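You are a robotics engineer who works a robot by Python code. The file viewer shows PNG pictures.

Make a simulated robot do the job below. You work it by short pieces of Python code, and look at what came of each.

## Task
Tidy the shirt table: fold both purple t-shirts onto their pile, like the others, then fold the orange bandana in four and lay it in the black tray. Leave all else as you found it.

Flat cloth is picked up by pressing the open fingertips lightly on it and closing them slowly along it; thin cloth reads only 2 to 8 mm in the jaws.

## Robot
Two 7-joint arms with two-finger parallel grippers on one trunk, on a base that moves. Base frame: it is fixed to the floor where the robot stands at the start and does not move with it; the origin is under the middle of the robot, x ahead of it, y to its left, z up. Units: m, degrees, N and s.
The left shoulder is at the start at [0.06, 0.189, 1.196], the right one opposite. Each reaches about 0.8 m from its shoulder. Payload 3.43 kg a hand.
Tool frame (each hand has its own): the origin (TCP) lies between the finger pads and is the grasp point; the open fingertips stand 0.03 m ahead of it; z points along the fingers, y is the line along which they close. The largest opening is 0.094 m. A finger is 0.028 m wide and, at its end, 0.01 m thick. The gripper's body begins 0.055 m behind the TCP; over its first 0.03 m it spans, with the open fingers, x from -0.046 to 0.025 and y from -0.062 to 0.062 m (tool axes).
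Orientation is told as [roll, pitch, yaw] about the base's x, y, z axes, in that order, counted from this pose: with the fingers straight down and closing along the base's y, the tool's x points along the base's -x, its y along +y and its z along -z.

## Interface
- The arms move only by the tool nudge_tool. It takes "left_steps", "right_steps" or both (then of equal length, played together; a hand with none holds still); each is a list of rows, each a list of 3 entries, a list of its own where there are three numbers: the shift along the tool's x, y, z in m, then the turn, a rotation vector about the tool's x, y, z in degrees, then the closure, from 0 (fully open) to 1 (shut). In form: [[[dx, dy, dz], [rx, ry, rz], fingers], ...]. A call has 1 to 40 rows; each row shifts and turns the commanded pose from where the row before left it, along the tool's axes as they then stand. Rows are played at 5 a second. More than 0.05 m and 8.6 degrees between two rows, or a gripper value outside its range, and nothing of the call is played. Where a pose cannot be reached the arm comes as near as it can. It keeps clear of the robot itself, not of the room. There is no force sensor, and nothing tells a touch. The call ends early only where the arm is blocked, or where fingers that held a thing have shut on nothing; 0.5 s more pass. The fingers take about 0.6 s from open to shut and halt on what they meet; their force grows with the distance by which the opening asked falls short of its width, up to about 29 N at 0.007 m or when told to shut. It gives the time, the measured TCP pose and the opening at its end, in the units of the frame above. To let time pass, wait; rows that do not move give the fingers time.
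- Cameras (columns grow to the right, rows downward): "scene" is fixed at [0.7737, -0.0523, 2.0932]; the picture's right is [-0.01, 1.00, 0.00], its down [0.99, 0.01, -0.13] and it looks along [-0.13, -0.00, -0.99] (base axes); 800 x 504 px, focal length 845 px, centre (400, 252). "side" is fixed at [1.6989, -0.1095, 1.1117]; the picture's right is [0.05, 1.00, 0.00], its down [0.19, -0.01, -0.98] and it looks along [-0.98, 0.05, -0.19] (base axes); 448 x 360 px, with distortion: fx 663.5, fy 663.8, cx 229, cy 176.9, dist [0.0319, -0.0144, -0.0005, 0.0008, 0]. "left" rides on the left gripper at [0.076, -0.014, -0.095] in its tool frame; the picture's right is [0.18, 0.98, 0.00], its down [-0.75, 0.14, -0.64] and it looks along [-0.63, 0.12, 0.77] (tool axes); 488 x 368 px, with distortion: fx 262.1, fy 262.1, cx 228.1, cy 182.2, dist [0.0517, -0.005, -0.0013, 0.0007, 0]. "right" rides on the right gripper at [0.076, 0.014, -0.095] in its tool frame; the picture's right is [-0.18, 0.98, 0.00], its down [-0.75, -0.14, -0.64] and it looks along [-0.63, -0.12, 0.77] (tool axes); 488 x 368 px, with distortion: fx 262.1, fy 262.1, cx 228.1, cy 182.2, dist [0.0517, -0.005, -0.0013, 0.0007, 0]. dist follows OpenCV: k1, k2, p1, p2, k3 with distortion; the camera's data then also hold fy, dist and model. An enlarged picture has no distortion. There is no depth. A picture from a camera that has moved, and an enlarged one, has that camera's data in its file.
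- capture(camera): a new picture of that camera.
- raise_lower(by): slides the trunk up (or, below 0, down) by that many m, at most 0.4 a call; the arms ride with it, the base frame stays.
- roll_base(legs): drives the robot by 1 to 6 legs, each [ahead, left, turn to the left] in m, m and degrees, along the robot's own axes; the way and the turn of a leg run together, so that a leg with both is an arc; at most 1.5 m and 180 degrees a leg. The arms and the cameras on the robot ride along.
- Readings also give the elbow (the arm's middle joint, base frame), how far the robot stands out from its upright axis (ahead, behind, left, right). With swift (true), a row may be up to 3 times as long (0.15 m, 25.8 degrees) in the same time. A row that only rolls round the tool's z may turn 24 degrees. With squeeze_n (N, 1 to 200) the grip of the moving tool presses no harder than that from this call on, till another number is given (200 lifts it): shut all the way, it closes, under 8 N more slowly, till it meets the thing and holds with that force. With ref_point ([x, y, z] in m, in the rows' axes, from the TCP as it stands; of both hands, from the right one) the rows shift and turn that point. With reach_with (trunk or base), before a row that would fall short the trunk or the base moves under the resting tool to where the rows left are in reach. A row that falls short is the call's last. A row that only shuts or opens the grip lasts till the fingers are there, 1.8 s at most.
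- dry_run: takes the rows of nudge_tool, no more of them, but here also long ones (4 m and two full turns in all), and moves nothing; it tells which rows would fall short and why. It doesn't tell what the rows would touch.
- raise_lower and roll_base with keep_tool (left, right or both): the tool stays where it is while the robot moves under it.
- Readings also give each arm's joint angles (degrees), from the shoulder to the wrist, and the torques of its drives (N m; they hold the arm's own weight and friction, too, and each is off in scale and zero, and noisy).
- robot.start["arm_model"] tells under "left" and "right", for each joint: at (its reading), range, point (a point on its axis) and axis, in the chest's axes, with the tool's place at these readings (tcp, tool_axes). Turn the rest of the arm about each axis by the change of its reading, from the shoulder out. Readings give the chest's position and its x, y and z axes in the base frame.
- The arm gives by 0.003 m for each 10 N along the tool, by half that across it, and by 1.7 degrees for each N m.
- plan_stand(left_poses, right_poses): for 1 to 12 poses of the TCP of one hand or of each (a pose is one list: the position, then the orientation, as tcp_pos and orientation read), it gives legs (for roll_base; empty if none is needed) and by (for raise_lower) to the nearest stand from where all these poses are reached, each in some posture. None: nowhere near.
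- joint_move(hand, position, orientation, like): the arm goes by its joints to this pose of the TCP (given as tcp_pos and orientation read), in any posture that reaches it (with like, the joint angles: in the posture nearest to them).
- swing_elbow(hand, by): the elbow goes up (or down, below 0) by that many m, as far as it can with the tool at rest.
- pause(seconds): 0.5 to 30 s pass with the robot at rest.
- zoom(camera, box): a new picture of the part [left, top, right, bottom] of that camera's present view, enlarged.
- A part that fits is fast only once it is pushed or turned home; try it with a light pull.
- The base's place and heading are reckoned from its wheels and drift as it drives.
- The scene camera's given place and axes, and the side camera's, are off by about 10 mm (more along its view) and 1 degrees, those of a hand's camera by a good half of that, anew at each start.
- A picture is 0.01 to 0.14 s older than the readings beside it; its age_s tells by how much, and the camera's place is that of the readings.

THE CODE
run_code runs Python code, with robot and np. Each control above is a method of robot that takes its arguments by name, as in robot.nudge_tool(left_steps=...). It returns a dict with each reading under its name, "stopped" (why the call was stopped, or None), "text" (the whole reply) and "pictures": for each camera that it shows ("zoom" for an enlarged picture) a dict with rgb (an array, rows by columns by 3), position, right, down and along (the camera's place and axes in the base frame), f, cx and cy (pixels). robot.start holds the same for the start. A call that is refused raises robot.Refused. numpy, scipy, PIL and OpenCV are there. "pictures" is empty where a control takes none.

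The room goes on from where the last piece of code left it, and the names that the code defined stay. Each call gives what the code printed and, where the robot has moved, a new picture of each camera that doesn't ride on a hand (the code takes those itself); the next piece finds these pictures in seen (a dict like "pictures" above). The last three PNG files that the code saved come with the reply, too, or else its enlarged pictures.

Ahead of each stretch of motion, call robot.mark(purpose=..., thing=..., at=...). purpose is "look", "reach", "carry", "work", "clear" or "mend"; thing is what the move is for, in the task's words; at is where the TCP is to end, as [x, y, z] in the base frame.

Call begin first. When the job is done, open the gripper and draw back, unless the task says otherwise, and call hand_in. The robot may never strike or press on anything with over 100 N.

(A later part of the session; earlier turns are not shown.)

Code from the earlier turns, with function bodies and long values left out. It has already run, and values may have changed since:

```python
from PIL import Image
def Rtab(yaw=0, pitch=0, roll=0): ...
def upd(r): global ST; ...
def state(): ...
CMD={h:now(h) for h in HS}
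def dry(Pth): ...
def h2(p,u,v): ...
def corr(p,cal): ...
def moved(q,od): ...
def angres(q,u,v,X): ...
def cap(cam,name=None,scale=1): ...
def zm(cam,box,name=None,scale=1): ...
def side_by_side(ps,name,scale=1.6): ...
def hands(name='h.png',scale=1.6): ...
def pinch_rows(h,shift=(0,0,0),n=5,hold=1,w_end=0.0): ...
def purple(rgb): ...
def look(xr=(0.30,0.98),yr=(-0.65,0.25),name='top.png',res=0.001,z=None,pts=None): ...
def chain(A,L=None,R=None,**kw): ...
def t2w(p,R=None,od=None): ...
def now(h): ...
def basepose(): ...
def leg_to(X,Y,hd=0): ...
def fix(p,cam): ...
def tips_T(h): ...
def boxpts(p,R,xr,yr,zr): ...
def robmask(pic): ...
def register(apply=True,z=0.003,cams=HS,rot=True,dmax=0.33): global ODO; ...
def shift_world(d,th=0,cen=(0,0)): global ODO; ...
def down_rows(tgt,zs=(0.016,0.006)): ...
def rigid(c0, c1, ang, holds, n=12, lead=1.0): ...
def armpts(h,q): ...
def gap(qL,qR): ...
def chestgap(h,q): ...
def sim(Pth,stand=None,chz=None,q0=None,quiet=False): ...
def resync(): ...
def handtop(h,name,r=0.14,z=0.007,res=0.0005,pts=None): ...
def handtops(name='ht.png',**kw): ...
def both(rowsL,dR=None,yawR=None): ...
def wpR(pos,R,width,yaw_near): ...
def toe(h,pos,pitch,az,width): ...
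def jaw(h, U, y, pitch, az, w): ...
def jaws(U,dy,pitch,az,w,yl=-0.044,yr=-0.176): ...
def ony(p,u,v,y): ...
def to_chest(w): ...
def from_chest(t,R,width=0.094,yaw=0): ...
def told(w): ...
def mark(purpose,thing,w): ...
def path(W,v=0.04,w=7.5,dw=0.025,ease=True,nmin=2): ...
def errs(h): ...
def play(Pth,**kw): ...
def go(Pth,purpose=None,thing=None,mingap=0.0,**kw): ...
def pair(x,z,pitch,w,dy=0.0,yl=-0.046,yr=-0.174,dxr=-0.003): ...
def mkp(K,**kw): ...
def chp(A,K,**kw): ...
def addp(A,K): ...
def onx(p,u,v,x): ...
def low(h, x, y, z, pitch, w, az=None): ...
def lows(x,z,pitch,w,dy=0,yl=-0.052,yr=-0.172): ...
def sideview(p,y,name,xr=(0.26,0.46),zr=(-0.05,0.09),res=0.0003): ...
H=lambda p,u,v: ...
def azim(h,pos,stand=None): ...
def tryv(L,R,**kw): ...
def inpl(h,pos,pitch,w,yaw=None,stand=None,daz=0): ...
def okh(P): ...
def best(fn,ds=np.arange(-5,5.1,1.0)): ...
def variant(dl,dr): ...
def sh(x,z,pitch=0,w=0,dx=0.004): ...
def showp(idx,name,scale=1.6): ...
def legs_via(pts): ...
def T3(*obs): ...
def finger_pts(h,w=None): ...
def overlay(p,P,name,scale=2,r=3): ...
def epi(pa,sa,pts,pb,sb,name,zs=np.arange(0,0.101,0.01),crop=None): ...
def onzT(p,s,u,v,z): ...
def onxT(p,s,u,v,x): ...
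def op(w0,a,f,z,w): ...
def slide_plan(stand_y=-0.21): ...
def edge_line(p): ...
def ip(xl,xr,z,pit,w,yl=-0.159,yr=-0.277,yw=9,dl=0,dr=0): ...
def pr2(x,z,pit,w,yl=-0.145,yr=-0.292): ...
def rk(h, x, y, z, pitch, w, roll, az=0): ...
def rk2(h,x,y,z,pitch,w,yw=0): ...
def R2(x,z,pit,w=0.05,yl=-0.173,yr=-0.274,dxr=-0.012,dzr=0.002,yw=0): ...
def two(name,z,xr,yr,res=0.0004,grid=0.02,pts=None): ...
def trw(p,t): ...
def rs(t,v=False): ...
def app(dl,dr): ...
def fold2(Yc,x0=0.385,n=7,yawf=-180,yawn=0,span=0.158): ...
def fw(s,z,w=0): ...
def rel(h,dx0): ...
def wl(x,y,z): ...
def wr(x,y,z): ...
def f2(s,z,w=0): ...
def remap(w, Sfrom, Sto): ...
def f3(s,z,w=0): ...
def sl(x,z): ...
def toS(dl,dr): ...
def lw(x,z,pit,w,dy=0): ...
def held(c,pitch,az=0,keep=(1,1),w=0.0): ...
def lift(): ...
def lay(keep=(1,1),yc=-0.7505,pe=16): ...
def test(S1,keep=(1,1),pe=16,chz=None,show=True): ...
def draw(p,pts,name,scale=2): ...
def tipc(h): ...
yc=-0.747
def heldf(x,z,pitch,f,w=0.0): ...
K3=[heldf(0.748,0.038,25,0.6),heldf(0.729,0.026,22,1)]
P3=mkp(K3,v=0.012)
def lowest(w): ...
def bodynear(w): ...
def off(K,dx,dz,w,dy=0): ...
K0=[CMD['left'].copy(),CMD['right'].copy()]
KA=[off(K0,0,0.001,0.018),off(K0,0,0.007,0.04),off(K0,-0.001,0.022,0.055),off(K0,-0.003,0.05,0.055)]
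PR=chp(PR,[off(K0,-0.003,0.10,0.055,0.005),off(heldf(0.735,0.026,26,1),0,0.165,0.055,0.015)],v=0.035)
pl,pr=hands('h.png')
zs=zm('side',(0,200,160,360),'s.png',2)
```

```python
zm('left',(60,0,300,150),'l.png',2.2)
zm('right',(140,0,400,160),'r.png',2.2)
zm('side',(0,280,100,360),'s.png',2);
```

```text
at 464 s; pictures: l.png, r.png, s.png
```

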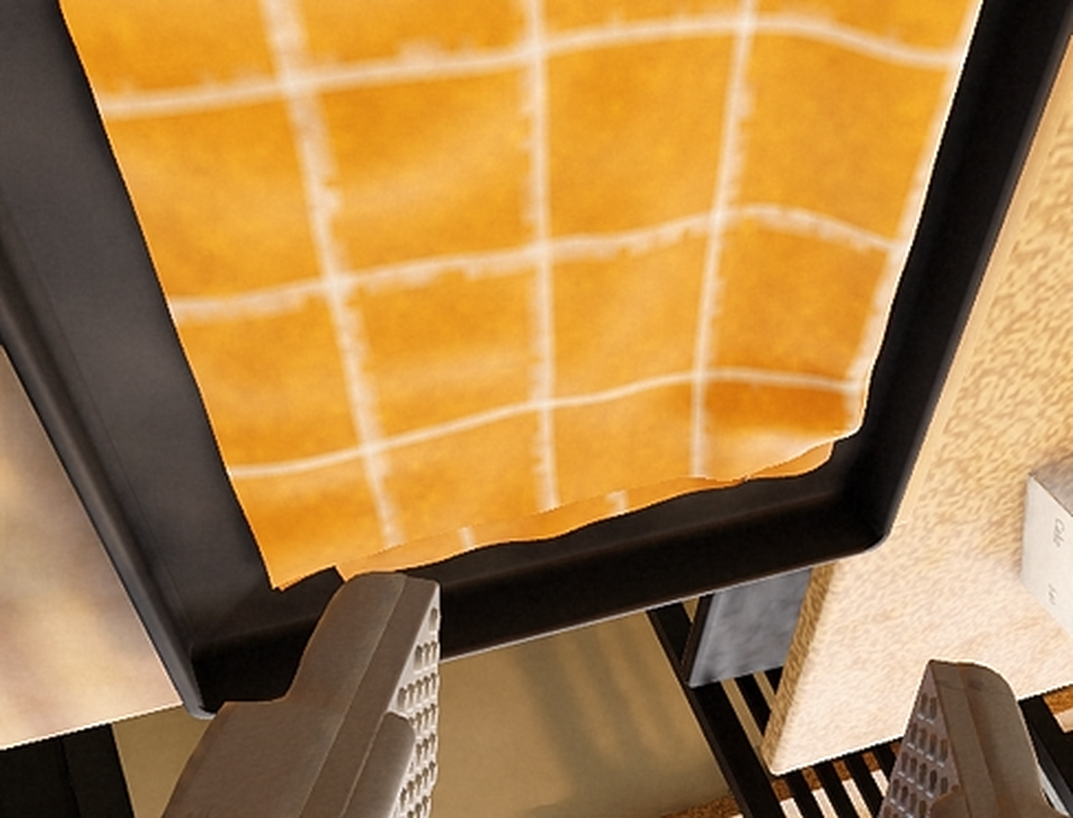

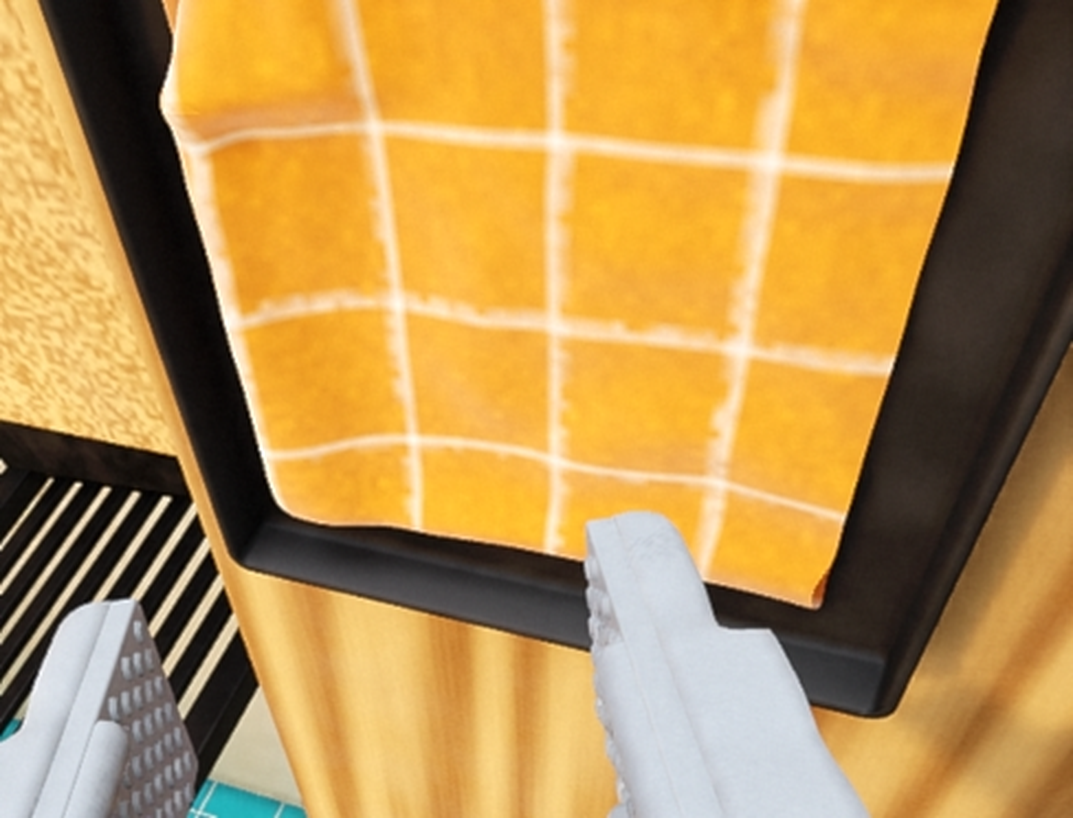

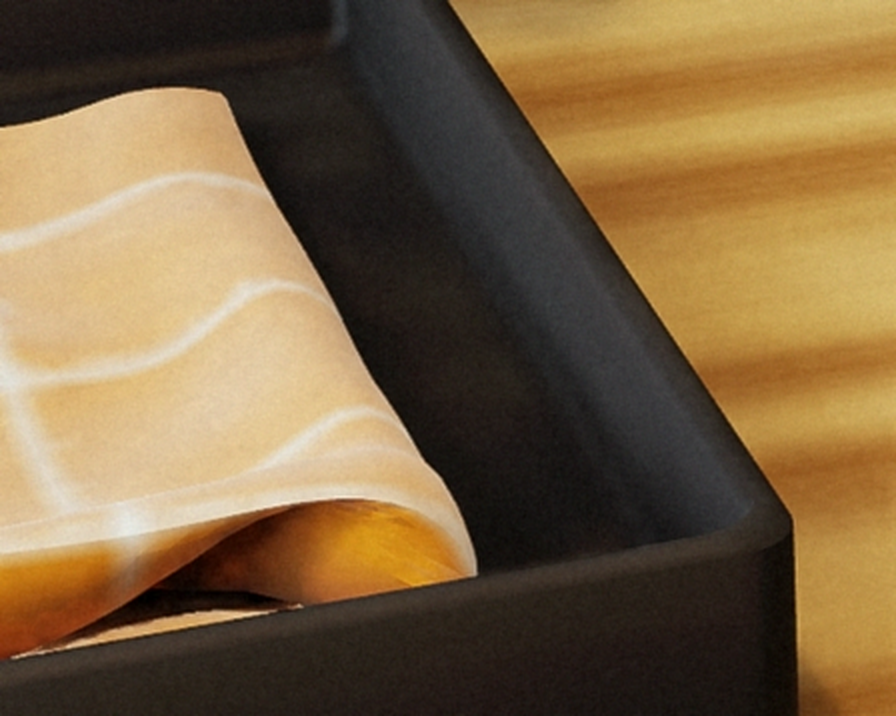

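```python
Kc=[off(heldf(0.70,0.026,32,1),0,0.225,0.08,0.025),off(heldf(0.66,0.026,38,1),0,0.26,0.094,0.035)]
Pc=mkp(Kc,v=0.04)
r=go(Pc,'clear','orange bandana')
if r is not None and not r.get('stopped'):
    Sb=np.array(basepose()); S2=Sb+[-0.40,0,0]
    mark('clear','shirt table',remap(CMD['right'],Sb,S2))
    r=upd(robot.roll_base(legs=[[-0.40,0,0]])); print(r['stopped']); resync(); state()
pl,pr=hands('h.png')
zm('scene',(0,220,330,504),'c.png',1.5)
look((0.30,0.98),(-0.95,0.22),'a.png',0.001,0.01);
```

```text
SIM n 5 ik {'left': 0.0002, 'right': 0.0003} arm gap [0.139 0.148 0.158 0.17  0.175] chest gap {'left': 0.074, 'right': 0.158}
DRY: every row is in reach
left cmd [   0.654   -0.647    0.286 -109.871   33.775  -29.12     0.094] err mm [-0.6 -0.3 -0.4] deg 0.4 w 0.094 q [-35 -19  62  98  -6  -4 -59] tau [-1.6, -10.04, -14.04, -6.14]
right cmd [  0.666  -0.847   0.286 106.09   35.312  23.377   0.094] err mm [-0.9 -0.   0.7] deg 0.3 w 0.094 q [ 32   8  20 124 -98 -36 -24] tau [-1.11, -10.92, -11.13, -3.27]
None
t 468.4 base [-0.177 -0.577 -0.457] chest z 1.201
left [   0.2398   -0.644     0.286  -109.7174   33.757   -28.9972    0.094 ] q [-34.7, -18.6, 61.6, 98.3, -6.4, -4.7, -58.9] tau [-1.1, -10.47, -13.27, -6.6, 0.04, -1.13, -0.07]
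right [  0.2515  -0.8441   0.2864 105.5927  35.3397  23.2182   0.094 ] q [32.2, 7.8, 19.9, 124.3, -97.6, -36.0, -24.3] tau [-0.76, -11.7, -10.58, -3.0, 0.23, -0.31, -0.15]
at 468 s; pictures: scene, side, h.png, c.png, a.png
```

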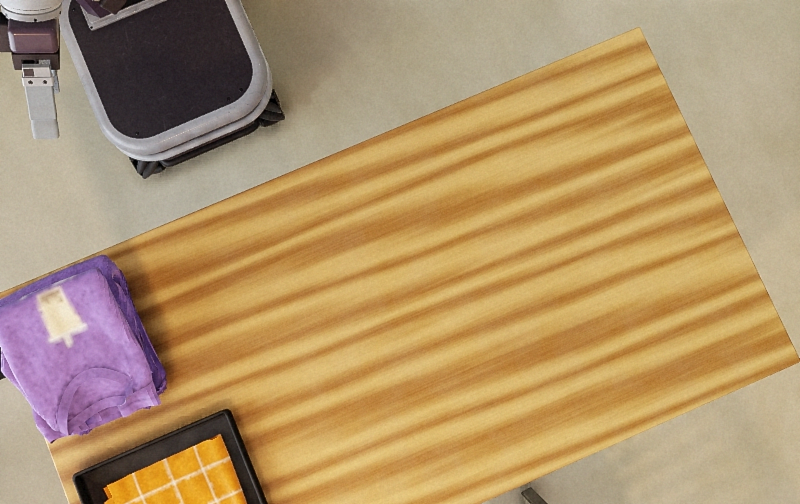

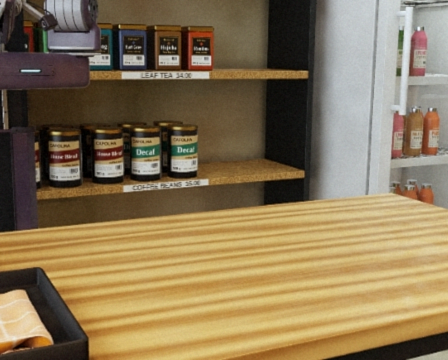

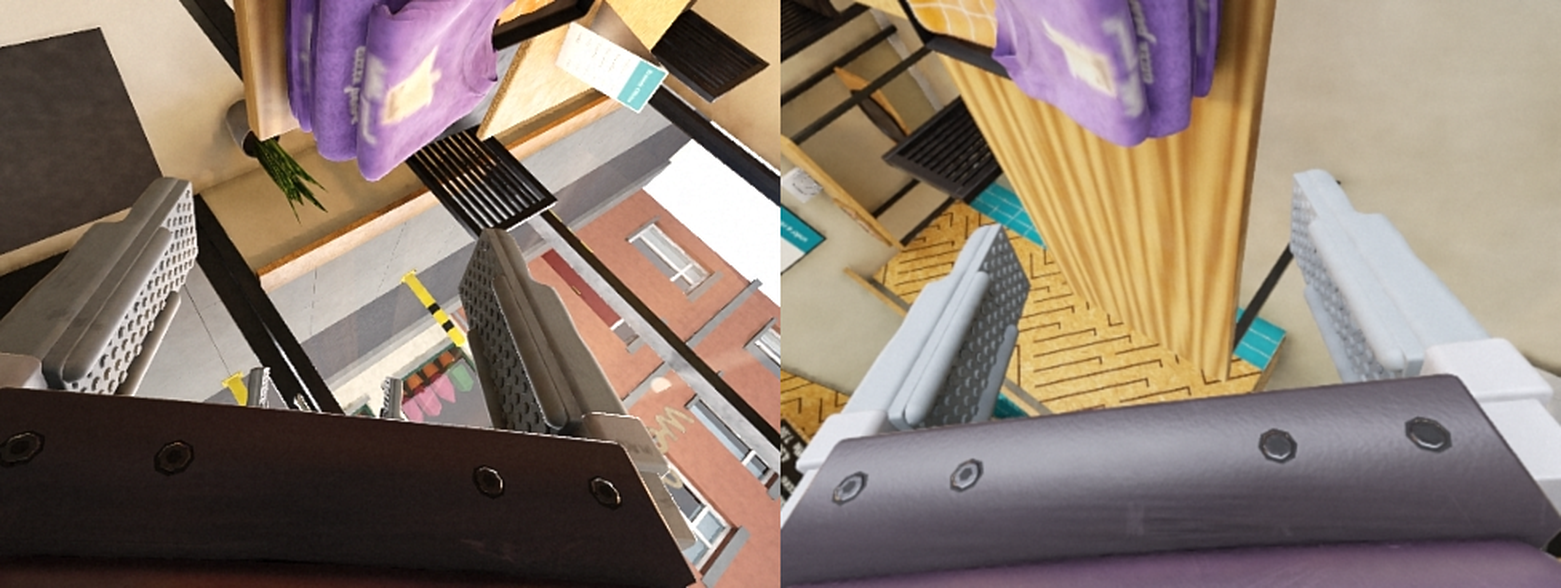

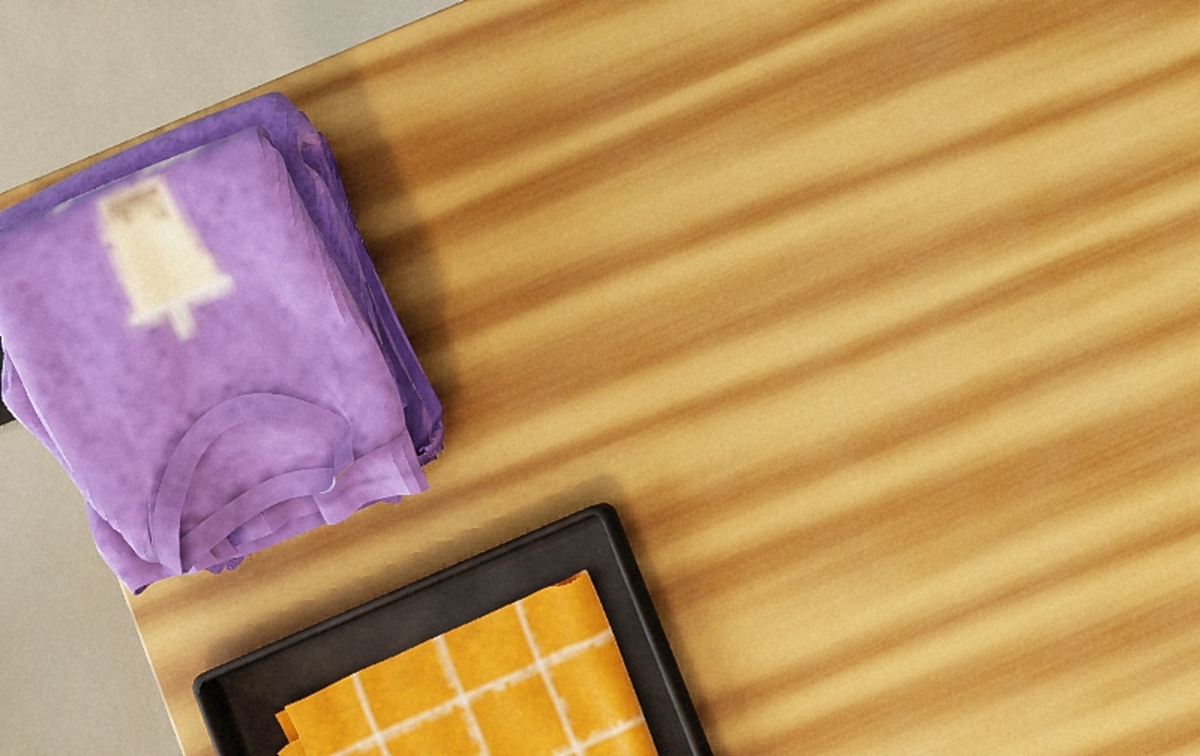

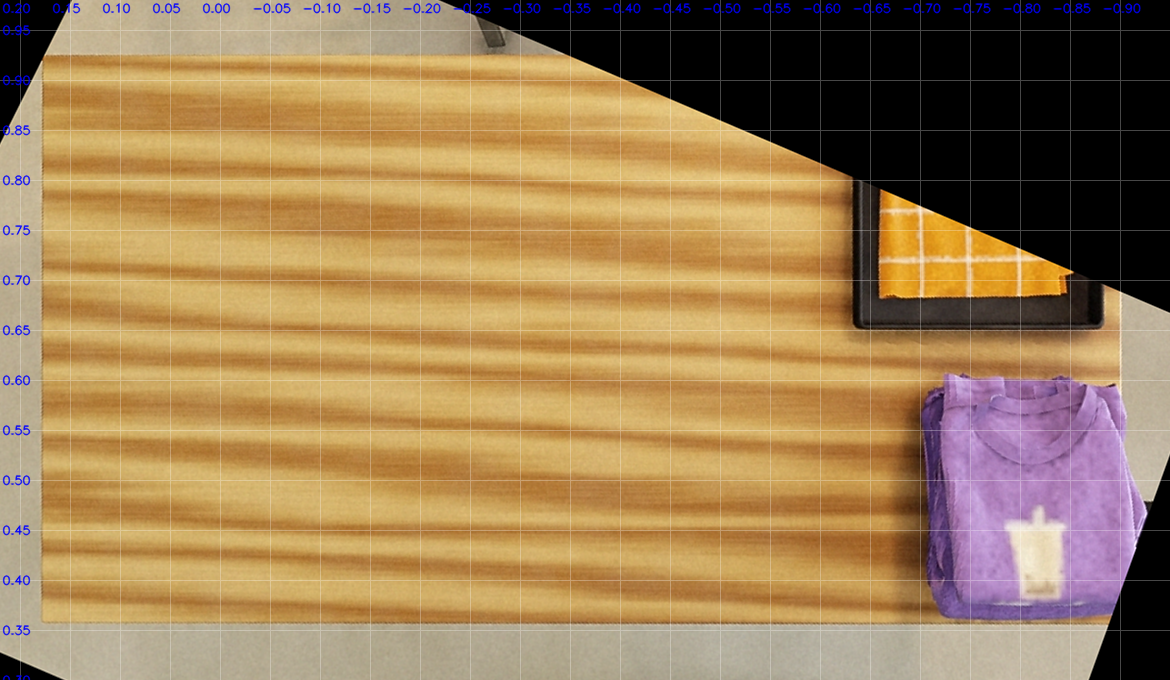

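```python
s0=robot.start['pictures']; a=np.hstack([s0['scene']['rgb'],cap('scene')['rgb']])
b=np.hstack([s0['side']['rgb'],cap('side')['rgb']])
Image.fromarray(a).save('a.png'); Image.fromarray(b).save('b.png')
```

```text
at 468 s; pictures: a.png, b.png
```

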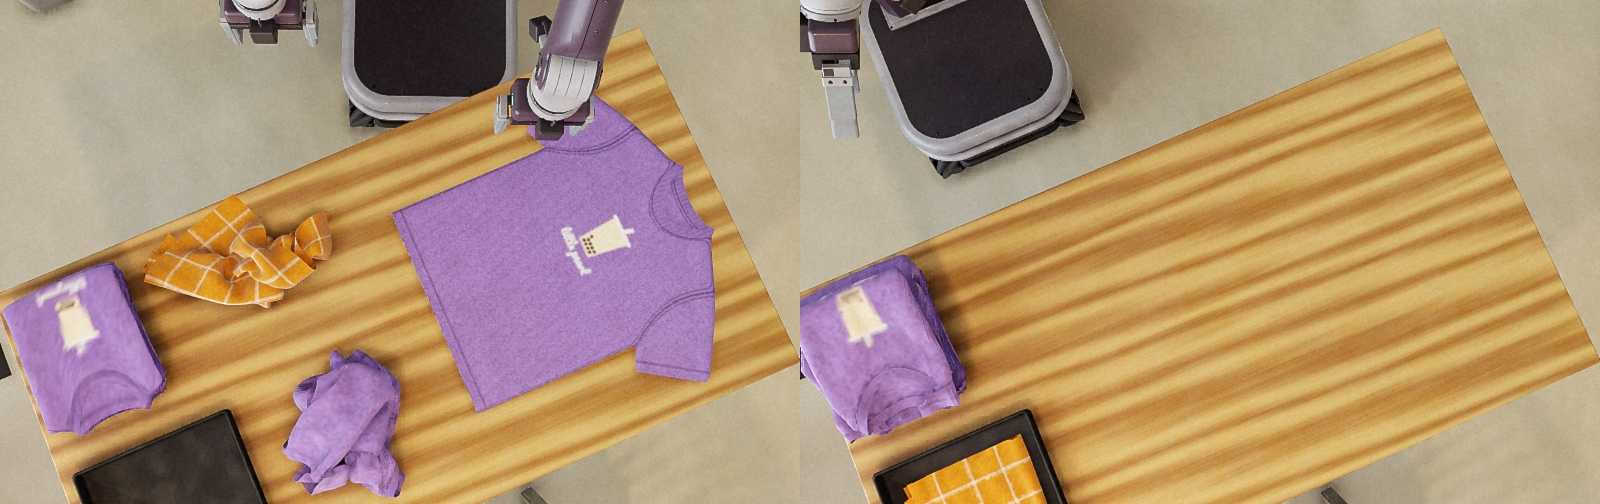

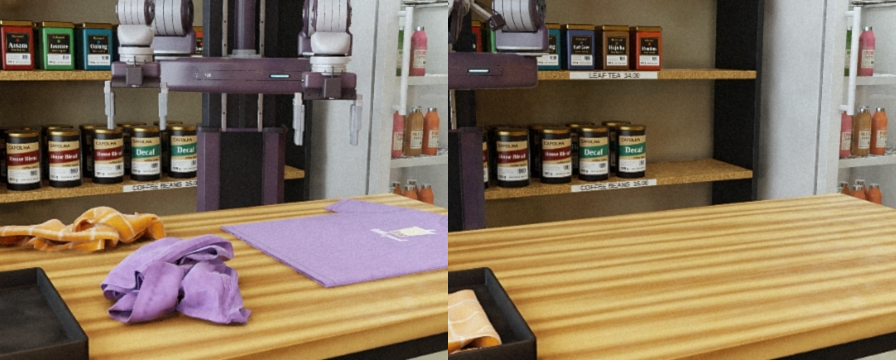

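Request:
hand_in()

```text
Handed in.
```

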